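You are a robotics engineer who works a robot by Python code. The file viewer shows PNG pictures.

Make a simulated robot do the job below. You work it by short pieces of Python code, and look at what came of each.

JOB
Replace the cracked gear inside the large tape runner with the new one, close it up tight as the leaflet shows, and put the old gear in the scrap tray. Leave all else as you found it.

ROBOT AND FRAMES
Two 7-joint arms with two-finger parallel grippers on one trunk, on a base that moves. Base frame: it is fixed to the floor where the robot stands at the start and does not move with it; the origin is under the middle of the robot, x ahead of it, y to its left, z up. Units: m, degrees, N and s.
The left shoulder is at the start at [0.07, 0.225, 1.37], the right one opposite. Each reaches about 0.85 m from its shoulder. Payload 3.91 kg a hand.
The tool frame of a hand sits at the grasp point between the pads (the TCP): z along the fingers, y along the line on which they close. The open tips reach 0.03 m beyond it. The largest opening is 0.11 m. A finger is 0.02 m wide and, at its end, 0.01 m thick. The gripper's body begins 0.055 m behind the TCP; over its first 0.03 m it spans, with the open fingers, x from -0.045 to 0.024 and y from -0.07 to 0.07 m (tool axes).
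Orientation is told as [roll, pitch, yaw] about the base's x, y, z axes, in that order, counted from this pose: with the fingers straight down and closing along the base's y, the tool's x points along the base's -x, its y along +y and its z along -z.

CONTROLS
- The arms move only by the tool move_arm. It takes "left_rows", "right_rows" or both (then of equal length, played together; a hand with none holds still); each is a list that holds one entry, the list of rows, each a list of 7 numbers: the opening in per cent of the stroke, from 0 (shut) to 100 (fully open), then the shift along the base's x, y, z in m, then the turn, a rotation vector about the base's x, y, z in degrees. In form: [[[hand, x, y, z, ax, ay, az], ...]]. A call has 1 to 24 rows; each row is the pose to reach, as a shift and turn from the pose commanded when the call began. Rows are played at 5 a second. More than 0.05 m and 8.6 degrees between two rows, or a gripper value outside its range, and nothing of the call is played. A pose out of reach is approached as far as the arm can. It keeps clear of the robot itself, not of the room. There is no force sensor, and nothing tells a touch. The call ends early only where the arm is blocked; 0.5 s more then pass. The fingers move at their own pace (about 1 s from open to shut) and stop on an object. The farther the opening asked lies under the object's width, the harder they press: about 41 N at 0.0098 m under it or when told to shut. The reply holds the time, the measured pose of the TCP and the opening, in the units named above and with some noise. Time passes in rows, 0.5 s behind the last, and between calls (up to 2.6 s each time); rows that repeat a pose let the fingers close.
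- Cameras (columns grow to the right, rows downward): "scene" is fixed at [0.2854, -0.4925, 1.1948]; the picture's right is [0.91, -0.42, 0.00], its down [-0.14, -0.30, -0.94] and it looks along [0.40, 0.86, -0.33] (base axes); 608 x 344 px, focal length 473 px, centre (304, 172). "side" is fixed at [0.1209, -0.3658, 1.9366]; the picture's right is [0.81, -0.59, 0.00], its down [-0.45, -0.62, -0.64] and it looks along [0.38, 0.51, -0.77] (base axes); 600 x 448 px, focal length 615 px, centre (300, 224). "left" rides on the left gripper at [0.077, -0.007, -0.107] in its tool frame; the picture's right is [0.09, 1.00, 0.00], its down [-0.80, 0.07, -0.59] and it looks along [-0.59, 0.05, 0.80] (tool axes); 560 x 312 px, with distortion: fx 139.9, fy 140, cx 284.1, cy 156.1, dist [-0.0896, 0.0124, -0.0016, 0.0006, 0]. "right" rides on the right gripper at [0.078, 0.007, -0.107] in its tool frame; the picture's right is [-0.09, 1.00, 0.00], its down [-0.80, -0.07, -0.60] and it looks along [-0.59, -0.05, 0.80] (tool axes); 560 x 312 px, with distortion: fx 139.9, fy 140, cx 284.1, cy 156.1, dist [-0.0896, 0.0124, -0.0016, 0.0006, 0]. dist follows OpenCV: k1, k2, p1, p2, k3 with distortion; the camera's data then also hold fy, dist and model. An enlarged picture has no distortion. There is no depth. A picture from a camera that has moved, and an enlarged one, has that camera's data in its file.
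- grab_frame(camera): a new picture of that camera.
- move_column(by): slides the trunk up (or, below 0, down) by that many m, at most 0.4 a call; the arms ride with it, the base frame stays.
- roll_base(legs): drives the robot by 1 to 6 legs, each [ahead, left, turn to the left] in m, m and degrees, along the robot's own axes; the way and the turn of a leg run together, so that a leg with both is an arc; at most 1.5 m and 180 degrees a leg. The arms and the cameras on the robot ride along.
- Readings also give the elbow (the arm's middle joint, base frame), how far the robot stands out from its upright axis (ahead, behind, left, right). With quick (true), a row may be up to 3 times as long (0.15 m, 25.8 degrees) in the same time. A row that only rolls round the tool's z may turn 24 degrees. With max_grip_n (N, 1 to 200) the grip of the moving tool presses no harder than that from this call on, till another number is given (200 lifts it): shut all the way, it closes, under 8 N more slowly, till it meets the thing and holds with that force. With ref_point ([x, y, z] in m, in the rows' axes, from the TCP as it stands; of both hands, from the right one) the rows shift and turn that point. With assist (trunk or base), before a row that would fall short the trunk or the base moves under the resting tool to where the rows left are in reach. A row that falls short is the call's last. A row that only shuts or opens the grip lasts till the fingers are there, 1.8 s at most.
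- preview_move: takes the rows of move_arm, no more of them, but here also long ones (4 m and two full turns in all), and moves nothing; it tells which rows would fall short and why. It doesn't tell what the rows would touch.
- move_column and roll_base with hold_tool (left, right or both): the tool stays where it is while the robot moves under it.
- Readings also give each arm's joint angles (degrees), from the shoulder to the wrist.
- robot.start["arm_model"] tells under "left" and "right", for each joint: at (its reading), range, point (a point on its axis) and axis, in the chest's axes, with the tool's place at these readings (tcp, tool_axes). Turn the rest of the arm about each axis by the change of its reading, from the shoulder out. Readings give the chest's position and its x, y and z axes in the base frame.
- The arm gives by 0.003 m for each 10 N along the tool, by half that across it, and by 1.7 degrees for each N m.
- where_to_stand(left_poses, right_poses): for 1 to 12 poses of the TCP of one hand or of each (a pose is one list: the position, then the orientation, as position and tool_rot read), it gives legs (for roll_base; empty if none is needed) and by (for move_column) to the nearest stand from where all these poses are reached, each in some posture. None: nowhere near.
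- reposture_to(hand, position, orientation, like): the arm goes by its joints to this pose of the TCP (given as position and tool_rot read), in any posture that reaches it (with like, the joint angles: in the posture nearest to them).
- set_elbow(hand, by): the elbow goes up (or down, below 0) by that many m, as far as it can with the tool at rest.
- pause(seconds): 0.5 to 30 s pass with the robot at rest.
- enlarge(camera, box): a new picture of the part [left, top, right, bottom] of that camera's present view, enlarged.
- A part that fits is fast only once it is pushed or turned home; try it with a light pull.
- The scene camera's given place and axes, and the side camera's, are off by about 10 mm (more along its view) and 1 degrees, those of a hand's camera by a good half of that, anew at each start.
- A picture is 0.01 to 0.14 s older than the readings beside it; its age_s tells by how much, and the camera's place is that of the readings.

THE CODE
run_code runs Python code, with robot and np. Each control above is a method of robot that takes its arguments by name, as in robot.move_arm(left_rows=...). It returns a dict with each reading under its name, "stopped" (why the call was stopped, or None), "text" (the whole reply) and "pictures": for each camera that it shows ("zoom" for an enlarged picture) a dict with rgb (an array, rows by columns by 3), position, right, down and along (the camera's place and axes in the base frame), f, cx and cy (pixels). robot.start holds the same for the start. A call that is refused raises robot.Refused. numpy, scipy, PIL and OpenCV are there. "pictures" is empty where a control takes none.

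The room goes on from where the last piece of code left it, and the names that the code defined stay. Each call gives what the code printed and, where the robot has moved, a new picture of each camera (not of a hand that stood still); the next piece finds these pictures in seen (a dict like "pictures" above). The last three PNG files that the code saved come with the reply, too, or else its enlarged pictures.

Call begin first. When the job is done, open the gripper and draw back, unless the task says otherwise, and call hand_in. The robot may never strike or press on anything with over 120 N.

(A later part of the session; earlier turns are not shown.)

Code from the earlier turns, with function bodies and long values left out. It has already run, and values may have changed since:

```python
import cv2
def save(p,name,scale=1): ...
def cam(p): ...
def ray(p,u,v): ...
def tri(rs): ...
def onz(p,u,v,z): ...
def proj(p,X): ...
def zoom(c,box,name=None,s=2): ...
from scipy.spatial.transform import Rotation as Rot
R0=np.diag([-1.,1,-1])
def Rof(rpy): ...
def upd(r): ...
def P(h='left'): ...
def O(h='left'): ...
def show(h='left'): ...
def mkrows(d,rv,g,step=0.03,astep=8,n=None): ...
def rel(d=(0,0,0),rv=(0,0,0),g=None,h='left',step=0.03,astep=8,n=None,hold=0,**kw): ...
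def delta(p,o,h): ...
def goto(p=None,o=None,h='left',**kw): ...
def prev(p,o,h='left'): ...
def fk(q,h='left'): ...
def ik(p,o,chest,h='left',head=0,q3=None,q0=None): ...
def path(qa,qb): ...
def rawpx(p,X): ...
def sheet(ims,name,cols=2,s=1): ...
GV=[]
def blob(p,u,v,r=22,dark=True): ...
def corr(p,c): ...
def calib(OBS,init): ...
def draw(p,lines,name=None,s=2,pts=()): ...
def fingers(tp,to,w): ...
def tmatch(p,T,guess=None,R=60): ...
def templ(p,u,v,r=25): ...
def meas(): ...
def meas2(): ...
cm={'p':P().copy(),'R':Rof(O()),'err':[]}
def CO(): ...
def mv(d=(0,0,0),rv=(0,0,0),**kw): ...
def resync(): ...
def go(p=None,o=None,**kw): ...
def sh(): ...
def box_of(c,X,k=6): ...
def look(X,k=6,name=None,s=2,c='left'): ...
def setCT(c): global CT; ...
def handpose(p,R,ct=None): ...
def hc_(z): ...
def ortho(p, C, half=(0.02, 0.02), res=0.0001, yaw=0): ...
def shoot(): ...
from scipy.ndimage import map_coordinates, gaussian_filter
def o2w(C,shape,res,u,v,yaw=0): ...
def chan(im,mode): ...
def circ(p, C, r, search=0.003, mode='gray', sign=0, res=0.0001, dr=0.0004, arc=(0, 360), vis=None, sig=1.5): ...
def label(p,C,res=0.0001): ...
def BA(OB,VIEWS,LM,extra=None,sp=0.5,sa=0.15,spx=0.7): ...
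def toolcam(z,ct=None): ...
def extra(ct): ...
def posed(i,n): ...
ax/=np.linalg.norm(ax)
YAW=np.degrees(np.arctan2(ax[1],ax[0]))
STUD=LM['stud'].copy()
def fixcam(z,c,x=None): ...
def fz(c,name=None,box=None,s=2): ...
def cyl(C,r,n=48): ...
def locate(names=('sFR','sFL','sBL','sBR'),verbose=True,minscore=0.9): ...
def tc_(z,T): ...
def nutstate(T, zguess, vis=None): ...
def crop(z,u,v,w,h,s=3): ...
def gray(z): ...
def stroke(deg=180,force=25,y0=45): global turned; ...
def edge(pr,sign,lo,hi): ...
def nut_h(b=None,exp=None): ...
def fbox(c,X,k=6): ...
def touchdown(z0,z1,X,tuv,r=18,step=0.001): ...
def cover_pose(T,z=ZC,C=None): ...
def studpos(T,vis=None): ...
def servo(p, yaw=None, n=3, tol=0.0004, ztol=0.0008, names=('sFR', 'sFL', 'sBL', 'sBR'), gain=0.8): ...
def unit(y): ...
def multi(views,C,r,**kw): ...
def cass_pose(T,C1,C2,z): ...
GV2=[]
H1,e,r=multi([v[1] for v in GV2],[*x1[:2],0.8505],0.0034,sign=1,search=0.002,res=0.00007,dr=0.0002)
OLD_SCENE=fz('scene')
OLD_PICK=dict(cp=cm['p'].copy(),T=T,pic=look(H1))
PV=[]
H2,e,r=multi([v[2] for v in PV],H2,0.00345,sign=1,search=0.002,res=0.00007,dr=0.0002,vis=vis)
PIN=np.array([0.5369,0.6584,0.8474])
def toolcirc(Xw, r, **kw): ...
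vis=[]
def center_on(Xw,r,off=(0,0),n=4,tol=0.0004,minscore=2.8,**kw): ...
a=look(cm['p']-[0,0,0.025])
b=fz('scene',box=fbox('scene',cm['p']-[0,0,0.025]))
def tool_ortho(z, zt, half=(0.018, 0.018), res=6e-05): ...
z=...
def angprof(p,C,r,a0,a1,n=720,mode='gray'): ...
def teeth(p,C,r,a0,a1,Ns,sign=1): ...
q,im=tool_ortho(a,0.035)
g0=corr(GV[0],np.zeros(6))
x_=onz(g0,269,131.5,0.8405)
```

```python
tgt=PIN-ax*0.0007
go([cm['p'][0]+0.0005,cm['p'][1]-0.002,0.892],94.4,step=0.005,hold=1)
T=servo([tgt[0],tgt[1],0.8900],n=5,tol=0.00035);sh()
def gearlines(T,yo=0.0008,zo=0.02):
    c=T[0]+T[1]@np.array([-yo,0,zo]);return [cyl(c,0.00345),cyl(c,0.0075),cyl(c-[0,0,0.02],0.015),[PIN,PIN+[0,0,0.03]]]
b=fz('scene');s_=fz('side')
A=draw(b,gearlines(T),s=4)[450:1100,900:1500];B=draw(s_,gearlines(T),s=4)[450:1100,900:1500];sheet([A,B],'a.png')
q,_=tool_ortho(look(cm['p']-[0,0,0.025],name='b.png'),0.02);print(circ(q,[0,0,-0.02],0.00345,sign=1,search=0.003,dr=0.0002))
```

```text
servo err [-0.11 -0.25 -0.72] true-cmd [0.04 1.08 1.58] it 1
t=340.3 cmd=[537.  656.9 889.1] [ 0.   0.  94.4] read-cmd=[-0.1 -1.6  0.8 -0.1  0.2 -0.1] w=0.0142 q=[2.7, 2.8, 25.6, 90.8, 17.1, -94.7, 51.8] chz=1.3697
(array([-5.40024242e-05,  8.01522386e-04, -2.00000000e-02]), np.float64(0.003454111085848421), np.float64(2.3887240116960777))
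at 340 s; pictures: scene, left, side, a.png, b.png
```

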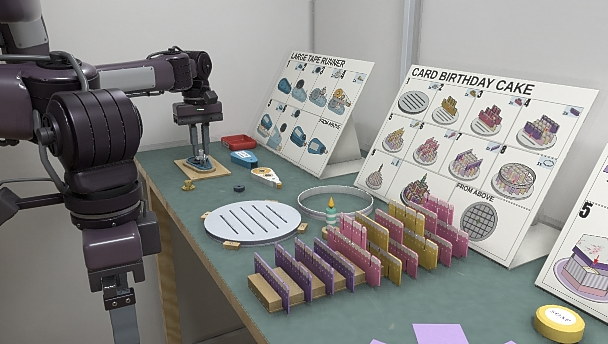

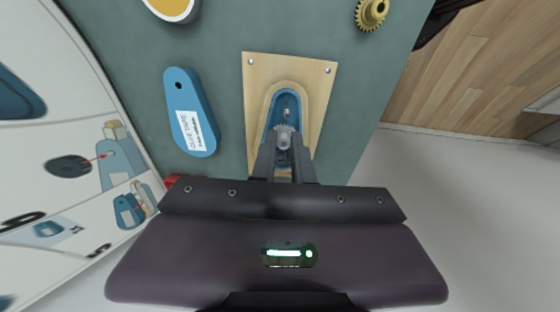

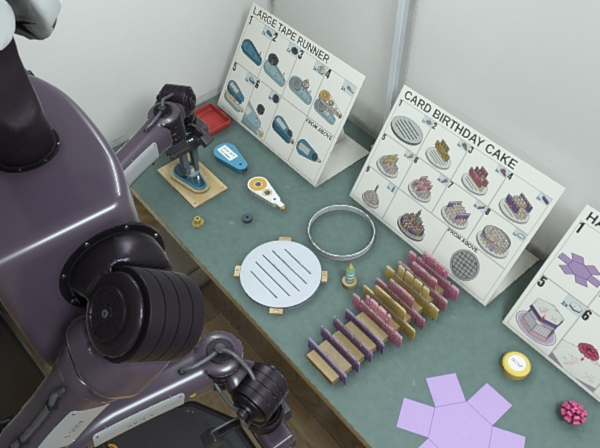

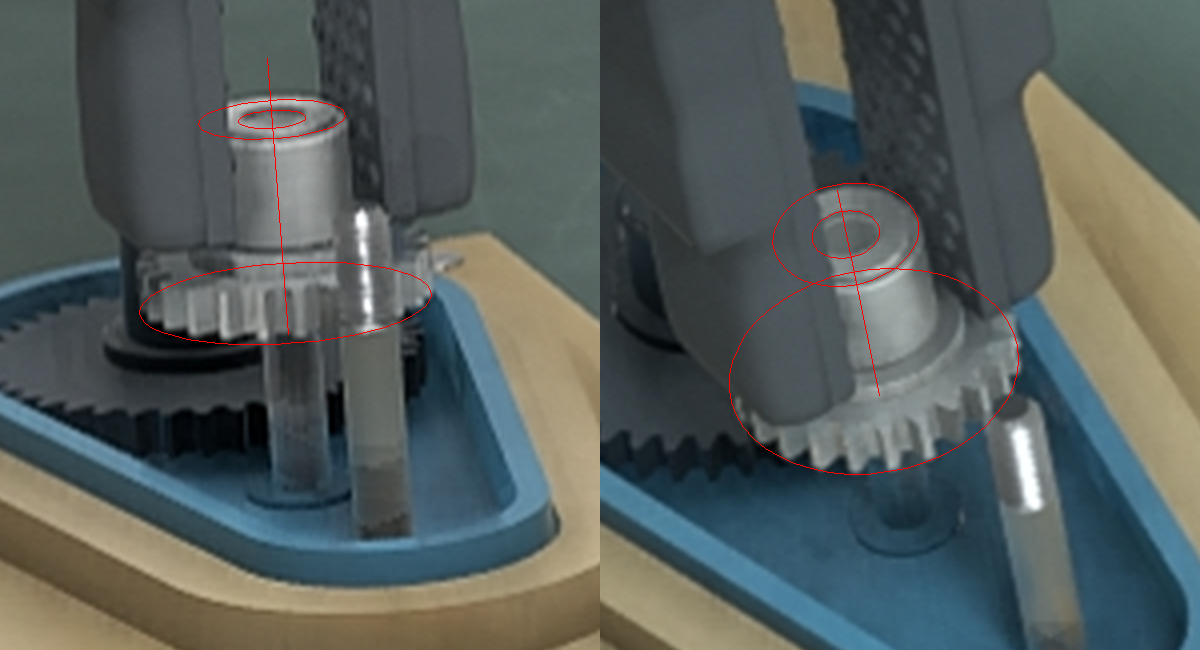

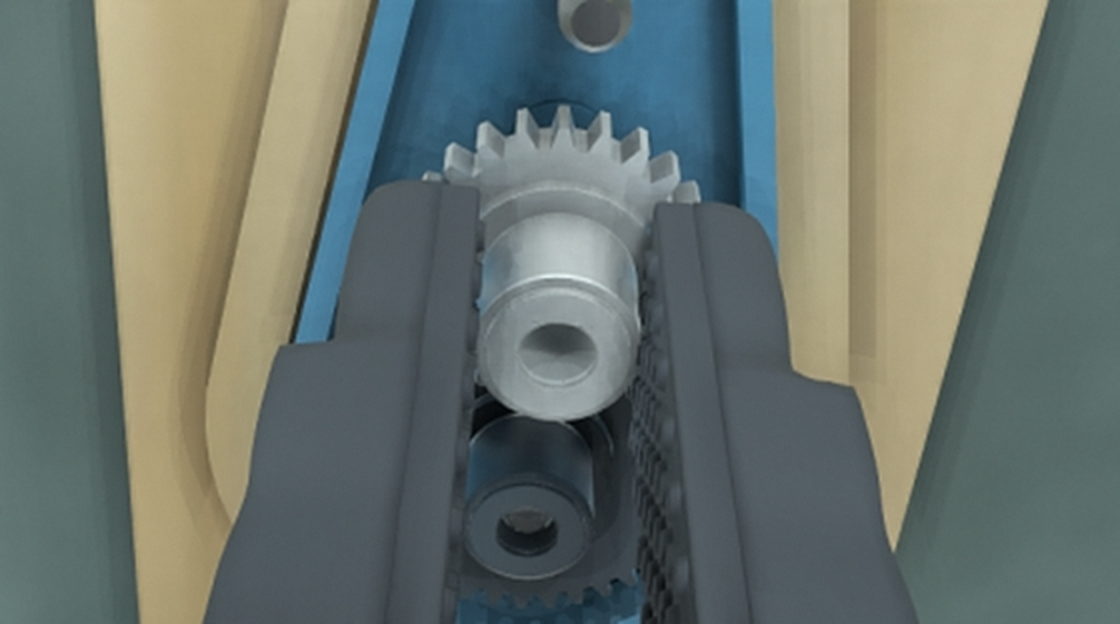

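```python
def descend(tgt,zs,names=('sFR','sFL'),lim=0.0028,gain=0.6,extra=None):
    ims=[];T=locate(names,verbose=False)
    for z in zs:
        e=(np.array(tgt)-T[0])*gain;e[2]=z-cm['p'][2];e[:2]=np.clip(e[:2],-0.001,0.001)
        mv(e,step=0.001,hold=1);T=locate(names,verbose=False)
        print(f'cmd z {z:.4f} true z {T[0][2]:.4f} xy err',((T[0]-tgt)[:2]*1000).round(2),'read-cmd',cm['err'][-1].round(1),extra(T) if extra else '')
        ims.append(fz('scene'))
        if T[0][2]-z>lim: print('blocked?');break
    return T,ims
def inhand(T):
    q,_=tool_ortho(look(cm['p']-[0,0,0.025]),0.02);return (circ(q,[0,0.0008,-0.02],0.00345,sign=1,search=0.002,dr=0.0002)[0][:2]*1000).round(2)
T,ims=descend(tgt,[0.8865,0.8845,0.8825,0.8795,0.8765],extra=inhand)
sheet([crop(i,300,200,90,65) for i in ims],'a.png',cols=3);look(cm['p']-[0,0,0.025],name='b.png');
```

```text
cmd z 0.8865 true z 0.8871 xy err [0.66 0.52] read-cmd [ 0.3 -0.1 -0.8 -0.1  0.2 -0.1] [-0.03  0.82]
cmd z 0.8845 true z 0.8854 xy err [-0.51  1.03] read-cmd [-1.8  0.8 -0.1 -0.1  0.2 -0.1] [0.   0.83]
cmd z 0.8825 true z 0.8836 xy err [0.16 0.75] read-cmd [-0.1  0.6  0.2 -0.1  0.2 -0.1] [0.   0.83]
cmd z 0.8795 true z 0.8802 xy err [-0.06 -0.43] read-cmd [ 0.2 -0.2 -0.4 -0.1  0.2 -0.1] [0.01 0.84]
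cmd z 0.8765 true z 0.8771 xy err [-0.35 -0.73] read-cmd [-0.7 -0.3  0.6 -0.1  0.1 -0.1] [0.02 0.85]
at 346 s; pictures: scene, left, side, a.png, b.png
```

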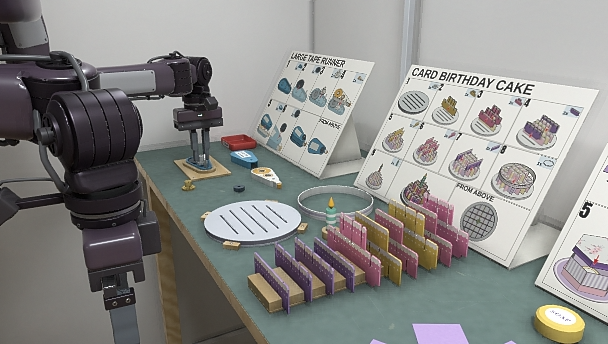

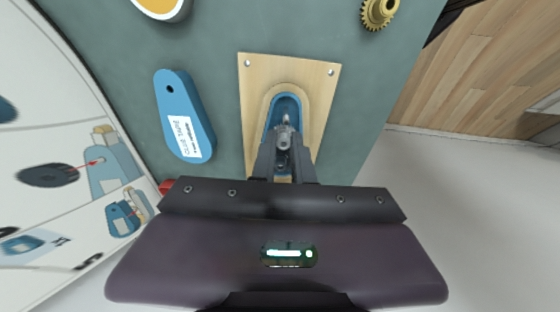

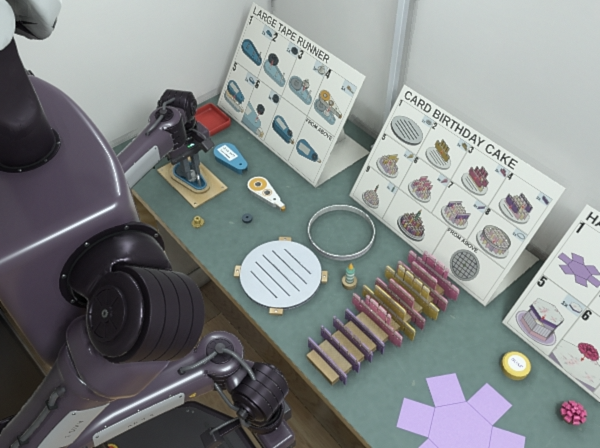

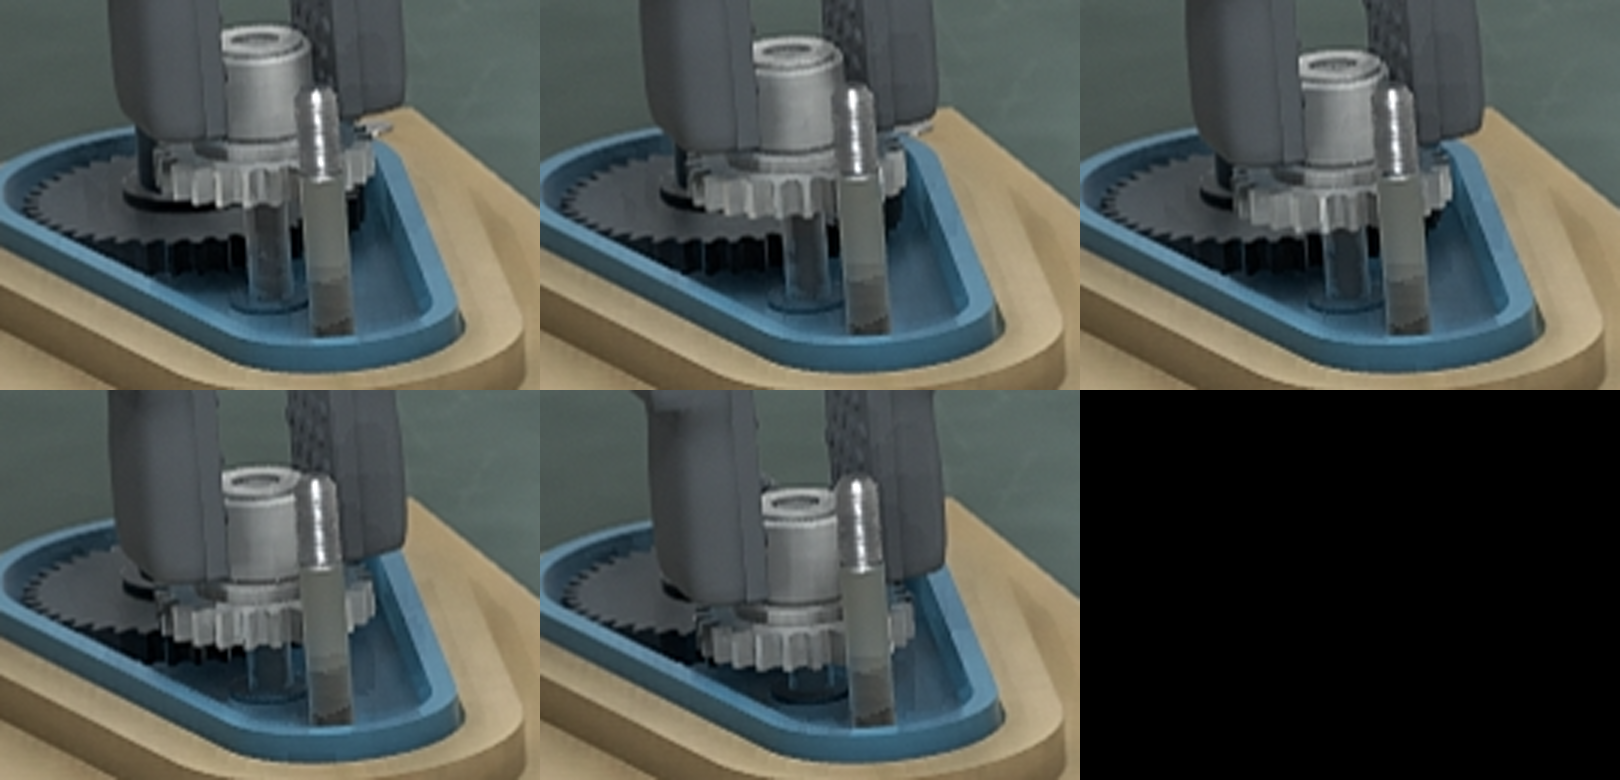

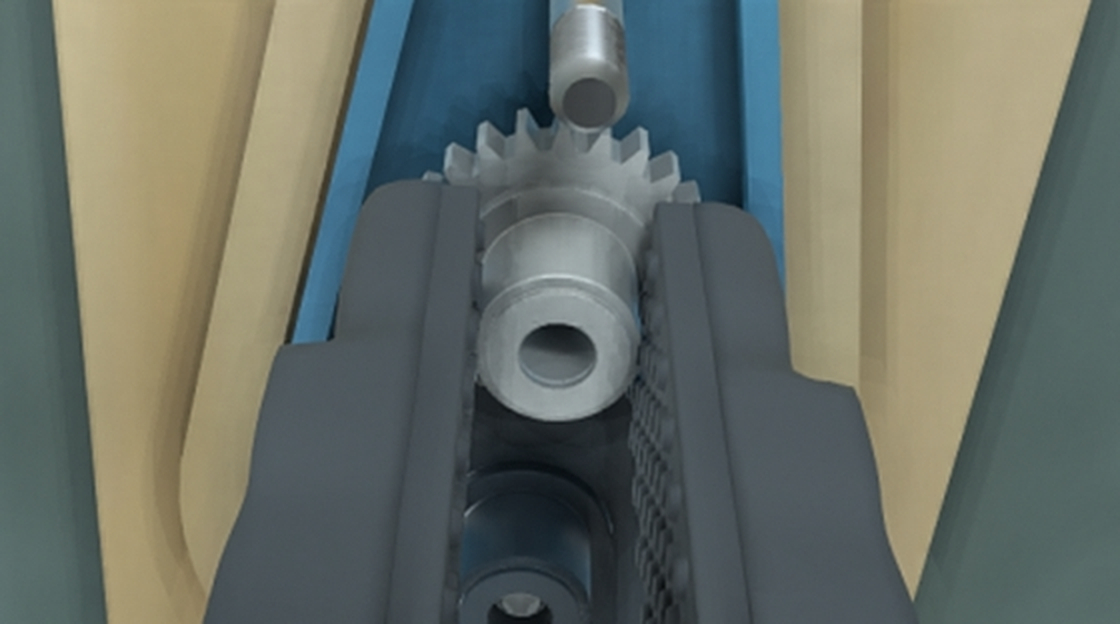

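```python
T,ims=descend(tgt,[0.8745,0.8725,0.8705,0.869,0.868],extra=inhand)
sheet([crop(i,300,200,90,65) for i in ims],'a.png',cols=3);look(cm['p']-[0,0,0.025],name='b.png');
```

```text
cmd z 0.8745 true z 0.8747 xy err [ 0.02 -0.86] read-cmd [-0.5 -1.  -1.2  0.1  0.1 -0.1] [0.02 0.84]
cmd z 0.8725 true z 0.8735 xy err [-0.06 -0.81] read-cmd [-1.6 -2.2  0.2 -0.   0.1 -0.1] [0.02 0.83]
cmd z 0.8705 true z 0.8716 xy err [-0.21 -0.72] read-cmd [-0.6 -1.7  0.2 -0.   0.1 -0.1] [0.01 0.83]
cmd z 0.8690 true z 0.8705 xy err [-0.29  0.33] read-cmd [-1.4 -2.4  1.8 -0.   0.1 -0.1] [0.01 0.83]
cmd z 0.8680 true z 0.8696 xy err [-0.23  0.33] read-cmd [-1.5 -2.4  0.2  0.1 -0.1 -0.1] [0.03 0.82]
at 350 s; pictures: scene, left, side, a.png, b.png
```

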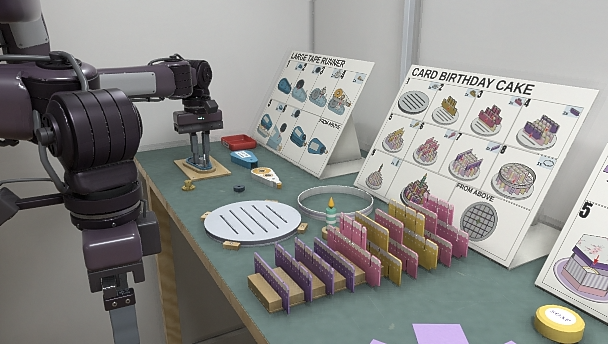

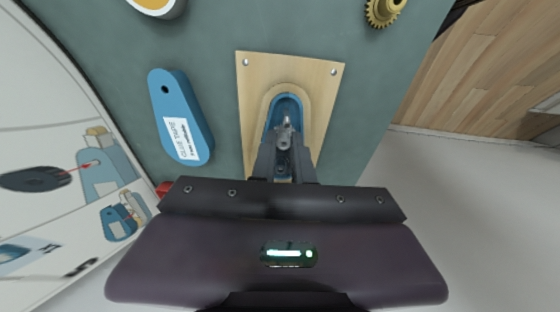

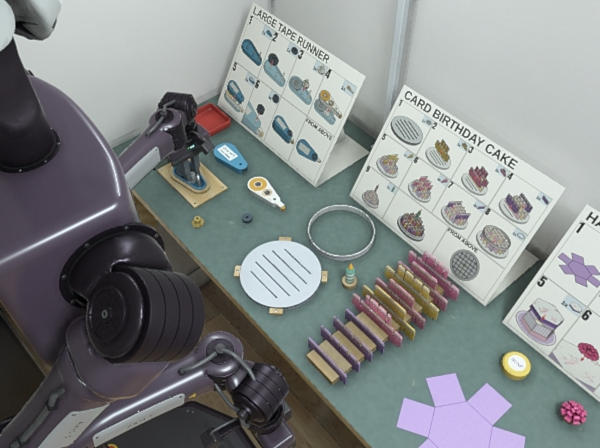

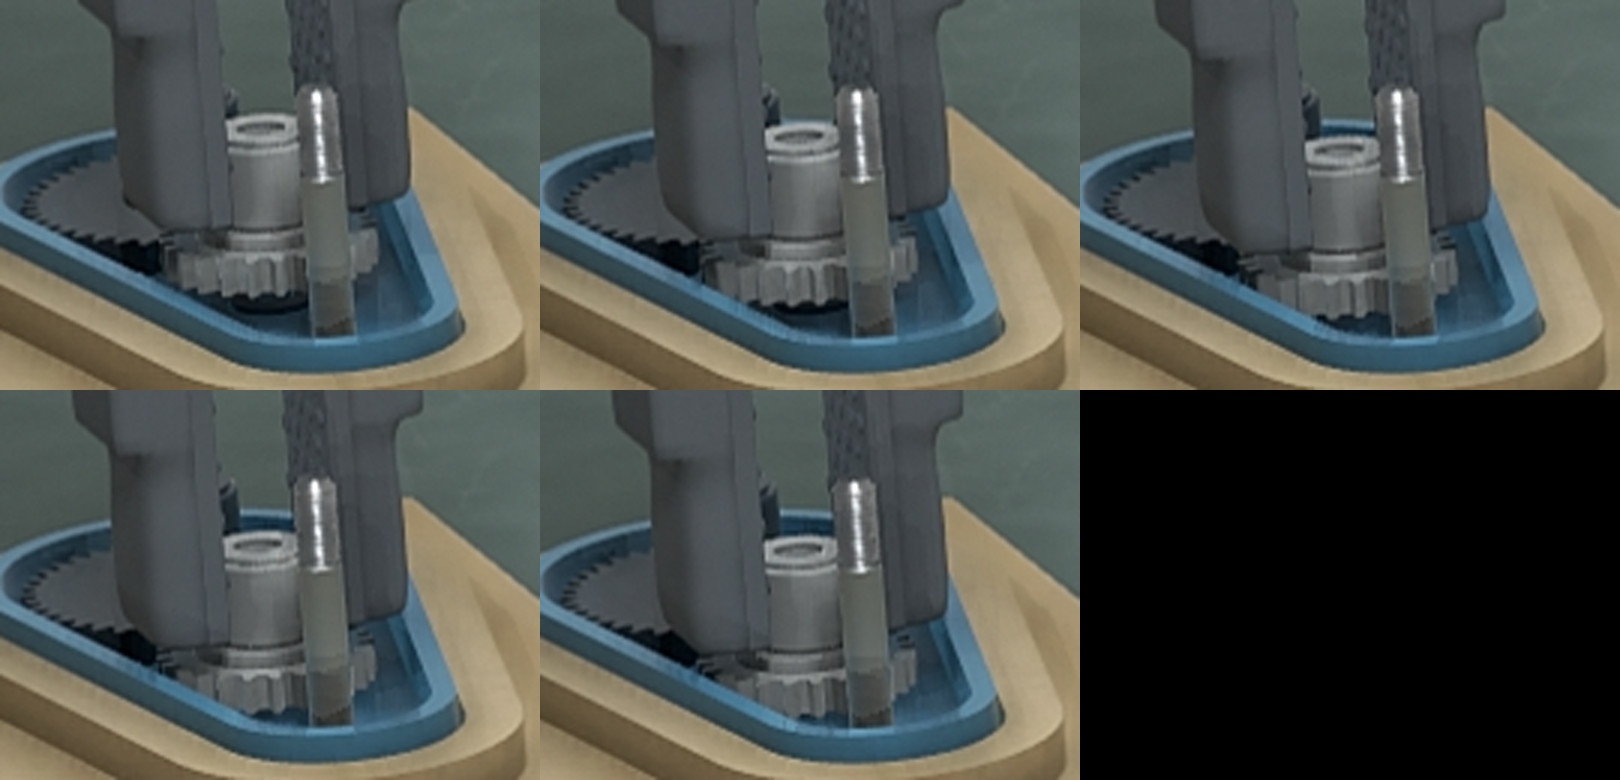

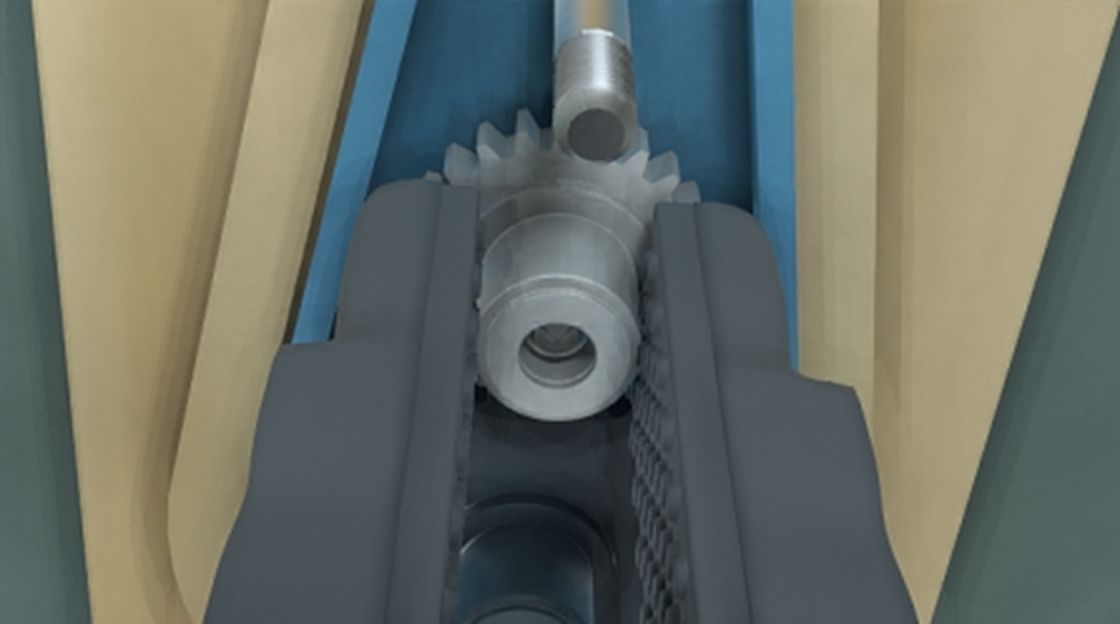

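```python
T,ims=descend(tgt,[0.8665],extra=inhand,gain=0.3)
mv([0,0,0.0015]);mv(g=24,hold=1);mv([0,0,0.045],step=0.008)
NV=[]
for dy,z,o in ((0.10,0.915,YAW),(0.03,0.915,YAW),(0.035,0.915,YAW+80)):
    p=STUD+ax*dy;go([p[0],p[1],z],o,g=62,hold=1);T=locate()
    NV.append([tc_(look(np.array([*(STUD+ax*s)[:2],zz]),k=6),T) for s,zz in ((0,0.8685),(0.033,0.843),(0.066,0.843))])
N1,e,r=multi([v[1] for v in NV],H1,0.00345,sign=1,search=0.002,res=0.00007,dr=0.0002);print('new hub top',N1,e,r,'old was',H1)
H2,e,r=multi([v[2] for v in NV[:2]],H2,0.00345,sign=1,search=0.002,res=0.00007,dr=0.0002);print('big hub top',H2,e,r)
xs,e,r=multi([v[0] for v in NV],STUD,0.00198,search=0.002,sign=0,dr=0.0002,res=0.00007);print('stud',xs,e,r)
save({'rgb':ortho(NV[0][1],[*(STUD+ax*0.04)[:2],0.8355],(0.03,0.025),0.00006,yaw=YAW-90)},'b.png')
sheet([crop(OLD_SCENE,290,205,100,65),crop(fz('scene'),290,205,100,65)],'a.png')
```

```text
cmd z 0.8665 true z 0.8696 xy err [-0.26  0.23] read-cmd [-1.6 -2.3  1.7  0.1 -0.1 -0.1] [0.03 0.82]
blocked?
true-cmd [ 1.    0.98 -0.6   0.01 -0.03  0.05] {'sFR': np.float64(0.0), 'sFL': np.float64(0.5), 'sBL': np.float64(2.14), 'sBR': np.float64(2.48)} res 0.3
true-cmd [-1.75  1.2  -0.24  0.18 -0.01  0.15] {'sFR': np.float64(2.37), 'sFL': np.float64(2.22), 'sBL': np.float64(2.01), 'sBR': np.float64(2.26)} res 0.6
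true-cmd [-0.36  0.21  1.74  0.09 -0.08  0.14] {'sFR': np.float64(2.25), 'sFL': np.float64(2.12), 'sBL': np.float64(0.41), 'sBR': np.float64(2.54)} res 0.9
new hub top [0.53671934 0.658893   0.85021281] [0.07 0.03 0.05] [3.46 3.45 3.46] old was [0.53695401 0.65814485 0.85062196]
big hub top [0.53477519 0.69524544 0.85035451] [0.01 0.01] [3.61 3.51]
stud [0.53866029 0.62966268 0.86856515] [0.07 0.18 0.12] [2.01 1.95 2.09]
at 359 s; pictures: scene, left, side, b.png, a.png
```

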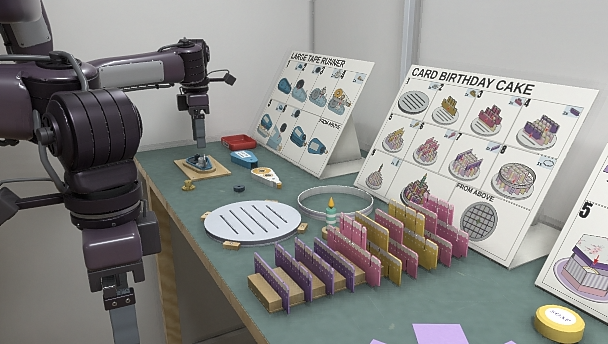

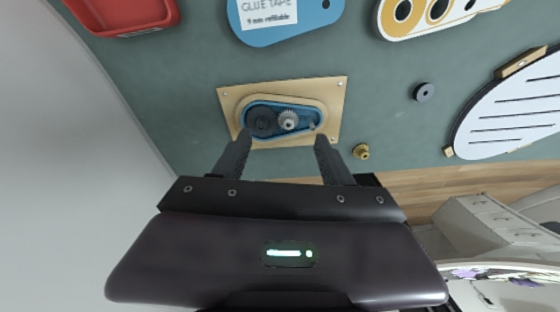

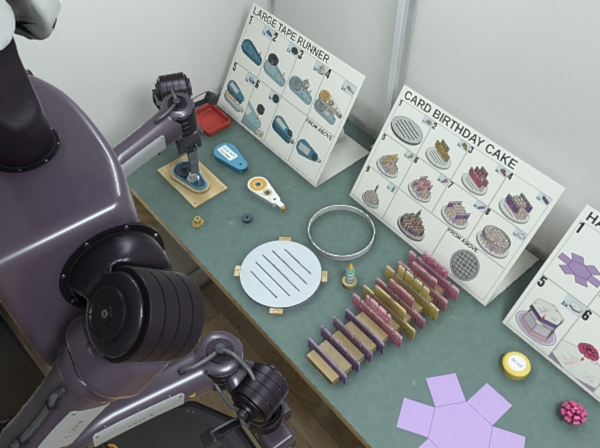

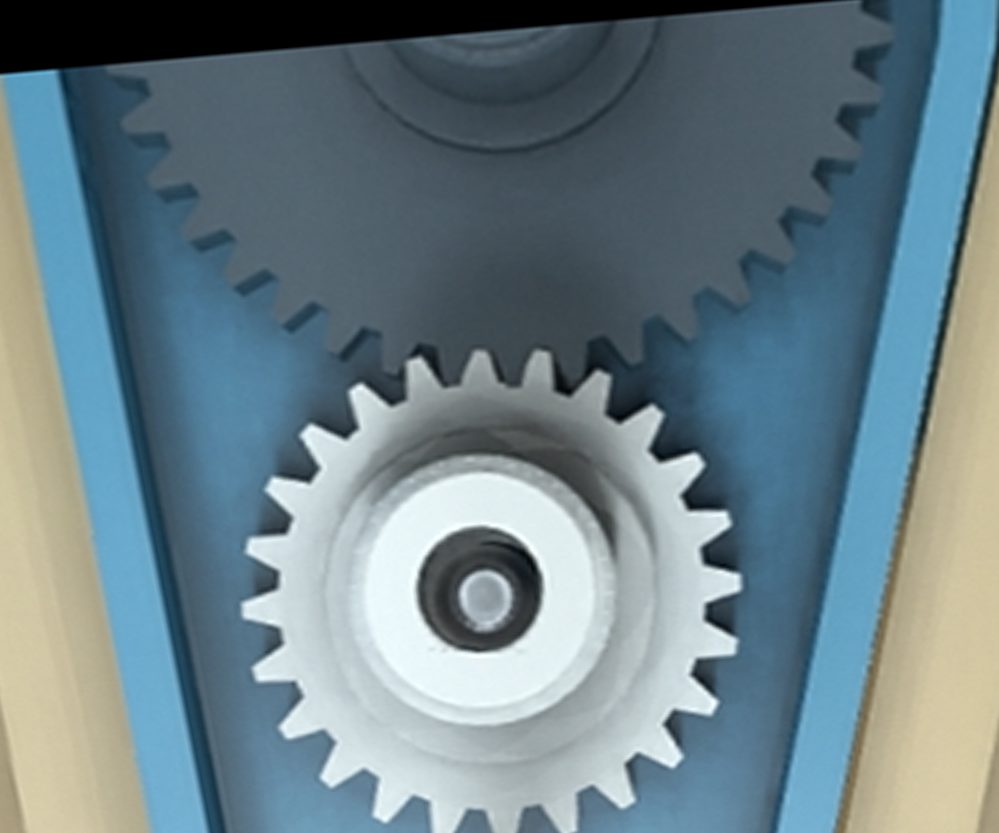

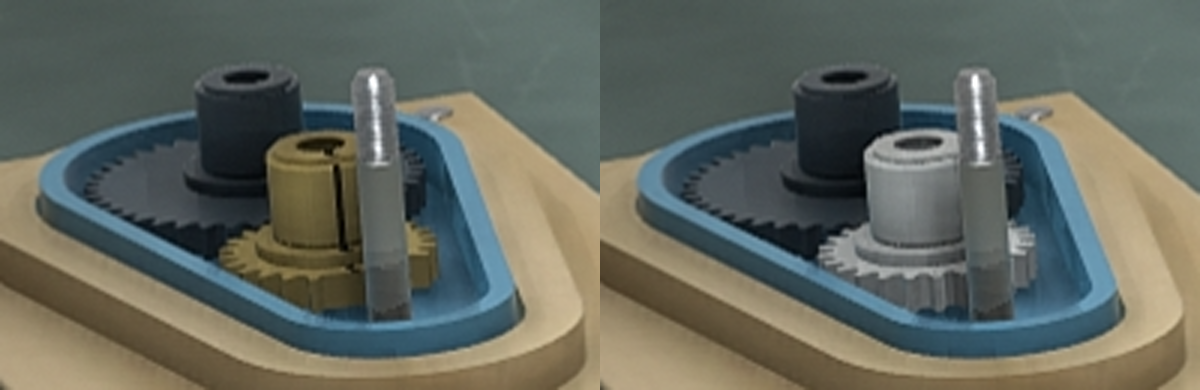

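```python
STUD2=xs.copy();STUD2[2]=STUD[2]
go([0.655,0.54,0.915],93.4,g=62);go([0.655,0.54,0.875],step=0.01,hold=1)
def cass_cmd(C2,yaw,z,search=0.003):
    Tq=(cm['p'],cm['R']);C2=np.array([C2[0],C2[1],z]);C1=C2-unit(yaw)*0.037
    a=circ(tc_(look(C1),Tq),C1,0.0124,mode='rb',sign=-1,search=search,res=0.00012);b=circ(tc_(look(C2),Tq),C2,0.0224,mode='rb',sign=-1,search=search,res=0.00012)
    d=b[0]-a[0];print('cassette',(b[0]*1000).round(2),'yaw',np.degrees(np.arctan2(d[1],d[0])).round(2),'d',(np.linalg.norm(d)*1000).round(2),'r',round(a[1]*1000,2),round(b[1]*1000,2),'score',round(a[2],2),round(b[2],2))
    assert min(a[2],b[2])>1.8
    return b[0],np.degrees(np.arctan2(d[1],d[0]))
c2_,ky=cass_cmd([0.655,0.542],93.4,0.8345,search=0.009)
look(c2_,k=3,name='a.png');
```

```text
cassette [656.96 540.58 834.5 ] yaw 93.51 d 36.87 r 12.4 22.35 score 3.95 3.57
at 364 s; pictures: scene, left, side, a.png
```

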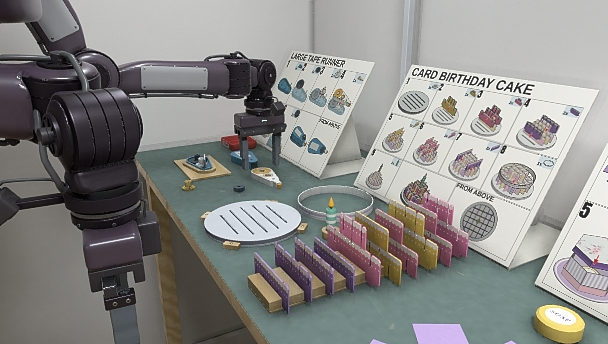

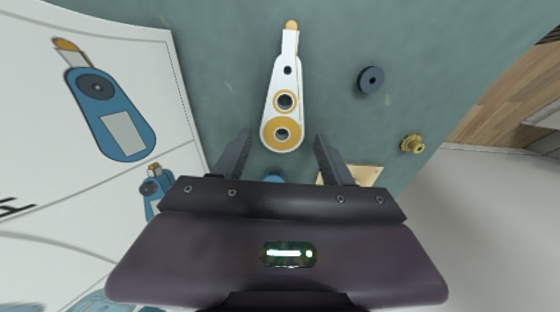

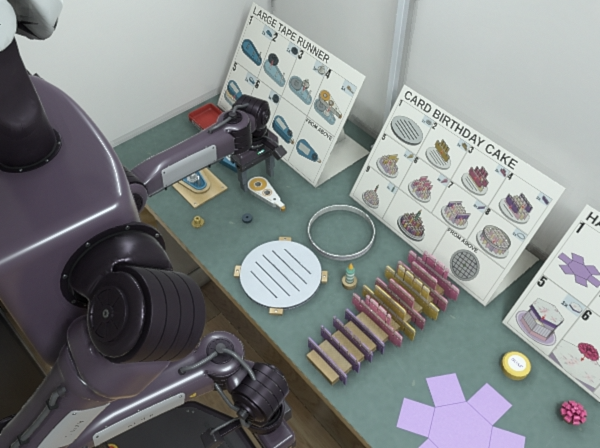

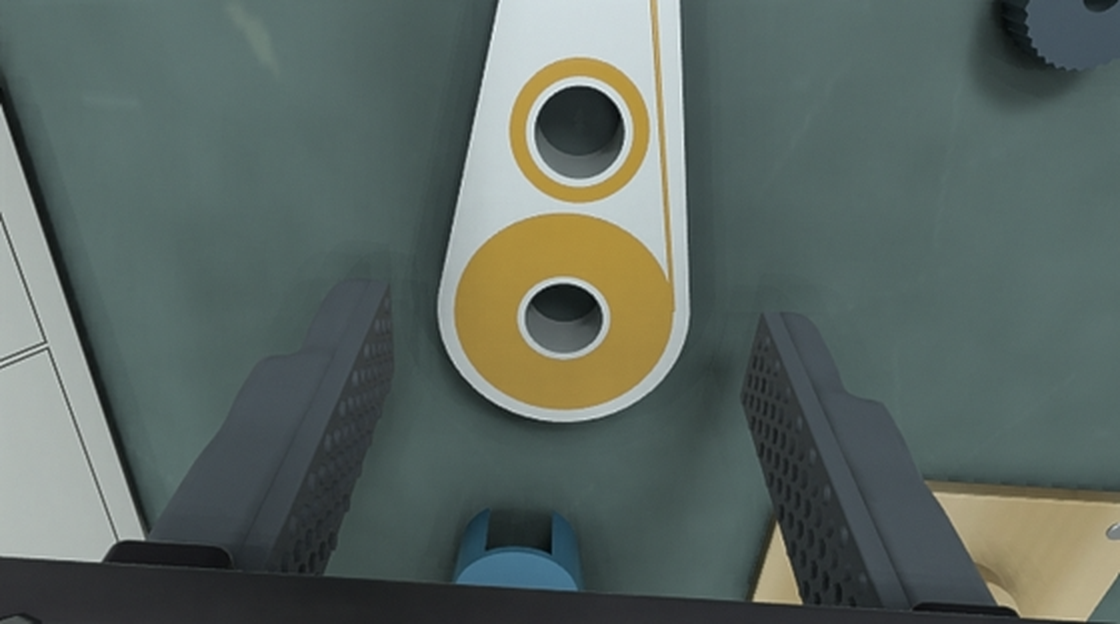

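```python
g_=c2_-unit(ky)*0.002;go([g_[0],g_[1],0.853],ky,step=0.005,hold=1)
for i in range(3):
    c2_,ky=cass_cmd(c2_,ky,0.8345,search=0.004);e=c2_-unit(ky)*0.002-cm['p'];e[2]=0
    if abs(e[0])<0.0005 and abs(e[1])<0.001: break
    mv(e*0.8,hold=1)
mv(g=0,max_grip_n=22,hold=3);sh();mv([0,0,0.006],n=3,hold=1)
def tq(z):
    q=dict(z);q.update(handpose(np.zeros(3),Rof([0,0,90])));return q
def cass_inhand(zt=0.0185,vis=None):
    # frame: TCP at origin, hand at yaw 90
    out={}
    for n,y,r,kw in (('big',0.002,0.0224,dict(mode='rb',sign=-1)),('small',-0.035,0.0124,dict(mode='rb',sign=-1)),('hole',-0.064,0.0036,dict(sign=1,dr=0.0005))):
        z=look(cm['p']+cm['R']@np.array([-y,0,zt]));out[n]=circ(tq(z),[0,y,-zt],r,search=0.003,vis=vis,**kw)
    for n,v in out.items(): print(n,(v[0]*1000).round(2),round(v[1]*1000,2),round(v[2],1))
    return out
vis=[];IH=cass_inhand(vis=vis);sheet(vis,'a.png',cols=3)
```

```text
cassette [655.41 540.78 834.5 ] yaw 93.71 d 36.82 r 12.4 22.34 score 4.09 3.6
cassette [655.96 539.88 834.5 ] yaw 93.68 d 36.54 r 12.28 22.15 score 4.09 3.6
t=367.5 cmd=[655.9 538.7 853. ] [ 0.   0.  93.5] read-cmd=[-1.2  0.5  0.5 -0.   0.1 -0.1] w=0.0503 q=[19.1, 1.1, 8.0, 66.5, 20.2, -85.2, 65.6] chz=1.3708
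big [  0.15   0.77 -18.5 ] 22.2 3.4
small [  0.3  -35.79 -18.5 ] 12.32 3.9
hole [  0.4  -64.58 -18.5 ] 3.83 6.2
at 368 s; pictures: scene, left, side, a.png
```

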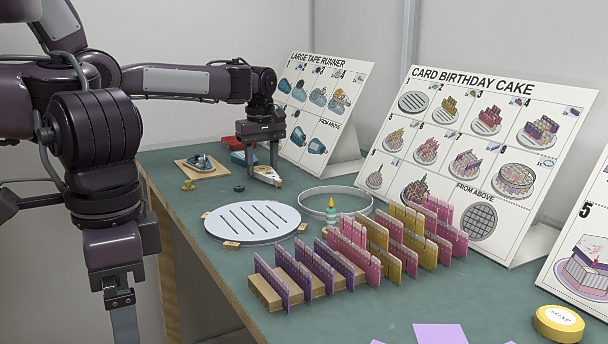

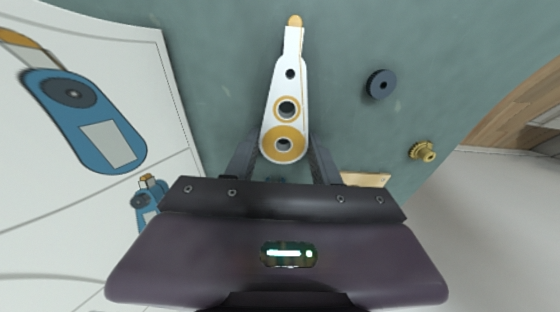

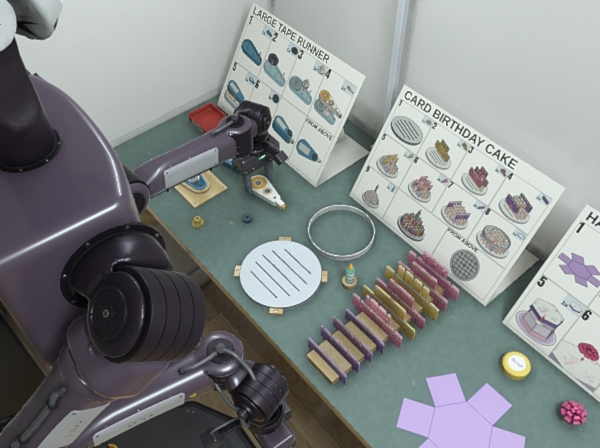

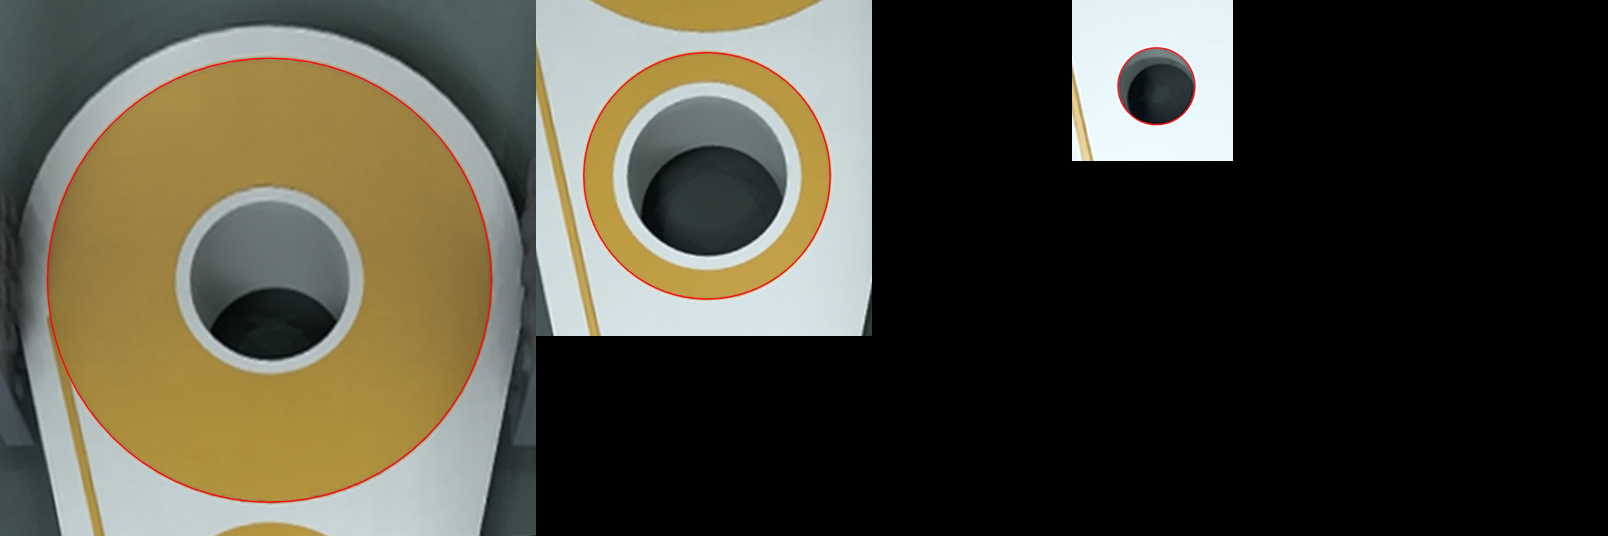

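```python
ZT=0.0198;IH=cass_inhand(ZT)
R90=Rof([0,0,90])
def fit_target(hand_pts,world_pts):
    # level pose (xy, yaw) of the TCP that puts the in-hand points over the world points
    A=np.array(hand_pts)[:,:2];B=np.array(world_pts)[:,:2];a0,b0=A.mean(0),B.mean(0);A_,B_=A-a0,B-b0
    th=np.arctan2((A_[:,0]*B_[:,1]-A_[:,1]*B_[:,0]).sum(),(A_*B_).sum());Rm=np.array([[np.cos(th),-np.sin(th)],[np.sin(th),np.cos(th)]])
    t=b0-Rm@a0;print('fit res',(((A@Rm.T+t)-B)*1000).round(2).tolist());return np.r_[t,0],90+np.degrees(th)
tgt,tyaw=fit_target([IH[k][0] for k in('big','small','hole')],[H2,N1,STUD2]);print(tgt,tyaw)
mv([0,0,0.06],step=0.012);go([tgt[0],tgt[1],0.919],tyaw,step=0.02,hold=1)
def yawof(T): return Rot.from_matrix(T[1]@R0.T).as_euler('xyz',degrees=True)[2]
def servo2(p,yaw,n=5,tol=0.0004,ytol=0.25,names=('sFR','sFL')):
    for i in range(n+1):
        T=locate(names,verbose=False);e=np.array(p)-T[0];ey=yaw-yawof(T)
        if (np.linalg.norm(e[:2])<tol and abs(e[2])<0.001 and abs(ey)<ytol) or i==n: break
        mv(e*0.8,[0,0,ey*0.8],hold=1,step=0.004)
    print('servo err',(e*1000).round(2),round(ey,2),'true-cmd',((T[0]-cm['p'])*1000).round(2),'it',i);return T
go([cm['p'][0],cm['p'][1],0.906],step=0.004)
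T=servo2([tgt[0],tgt[1],0.9055],tyaw);IH=cass_inhand(ZT)
def w_(T,x): return T[0]+T[1]@R90.T@x
for k,X_ in (('big',H2),('small',N1),('hole',STUD2)): print(k,((w_(T,IH[k][0])-X_)*1000).round(2))
look(STUD2,name='a.png');fz('scene','b.png');fz('side','c.png');
```

```text
big [  0.08   1.58 -19.8 ] 22.43 3.4
small [  0.25 -35.36 -19.8 ] 12.46 3.9
hole [  0.34 -64.45 -19.8 ] 3.87 6.2
fit res [[-0.09, 0.29], [0.17, -0.24], [-0.09, -0.05]]
[0.53469799 0.69395091 0.        ] 93.15000508614534
servo err [ 0.38  0.   -0.67] -0.23 true-cmd [0.26 2.31 0.99] it 3
big [  0.08   1.57 -19.8 ] 22.43 3.4
small [  0.25 -35.38 -19.8 ] 12.46 3.9
hole [  0.34 -64.48 -19.8 ] 3.88 5.3
big [-0.47  0.27 36.01]
small [-0.07 -0.25 36.15]
hole [-0.2  -0.06 17.87]
at 375 s; pictures: scene, left, side, a.png, b.png, c.png
```

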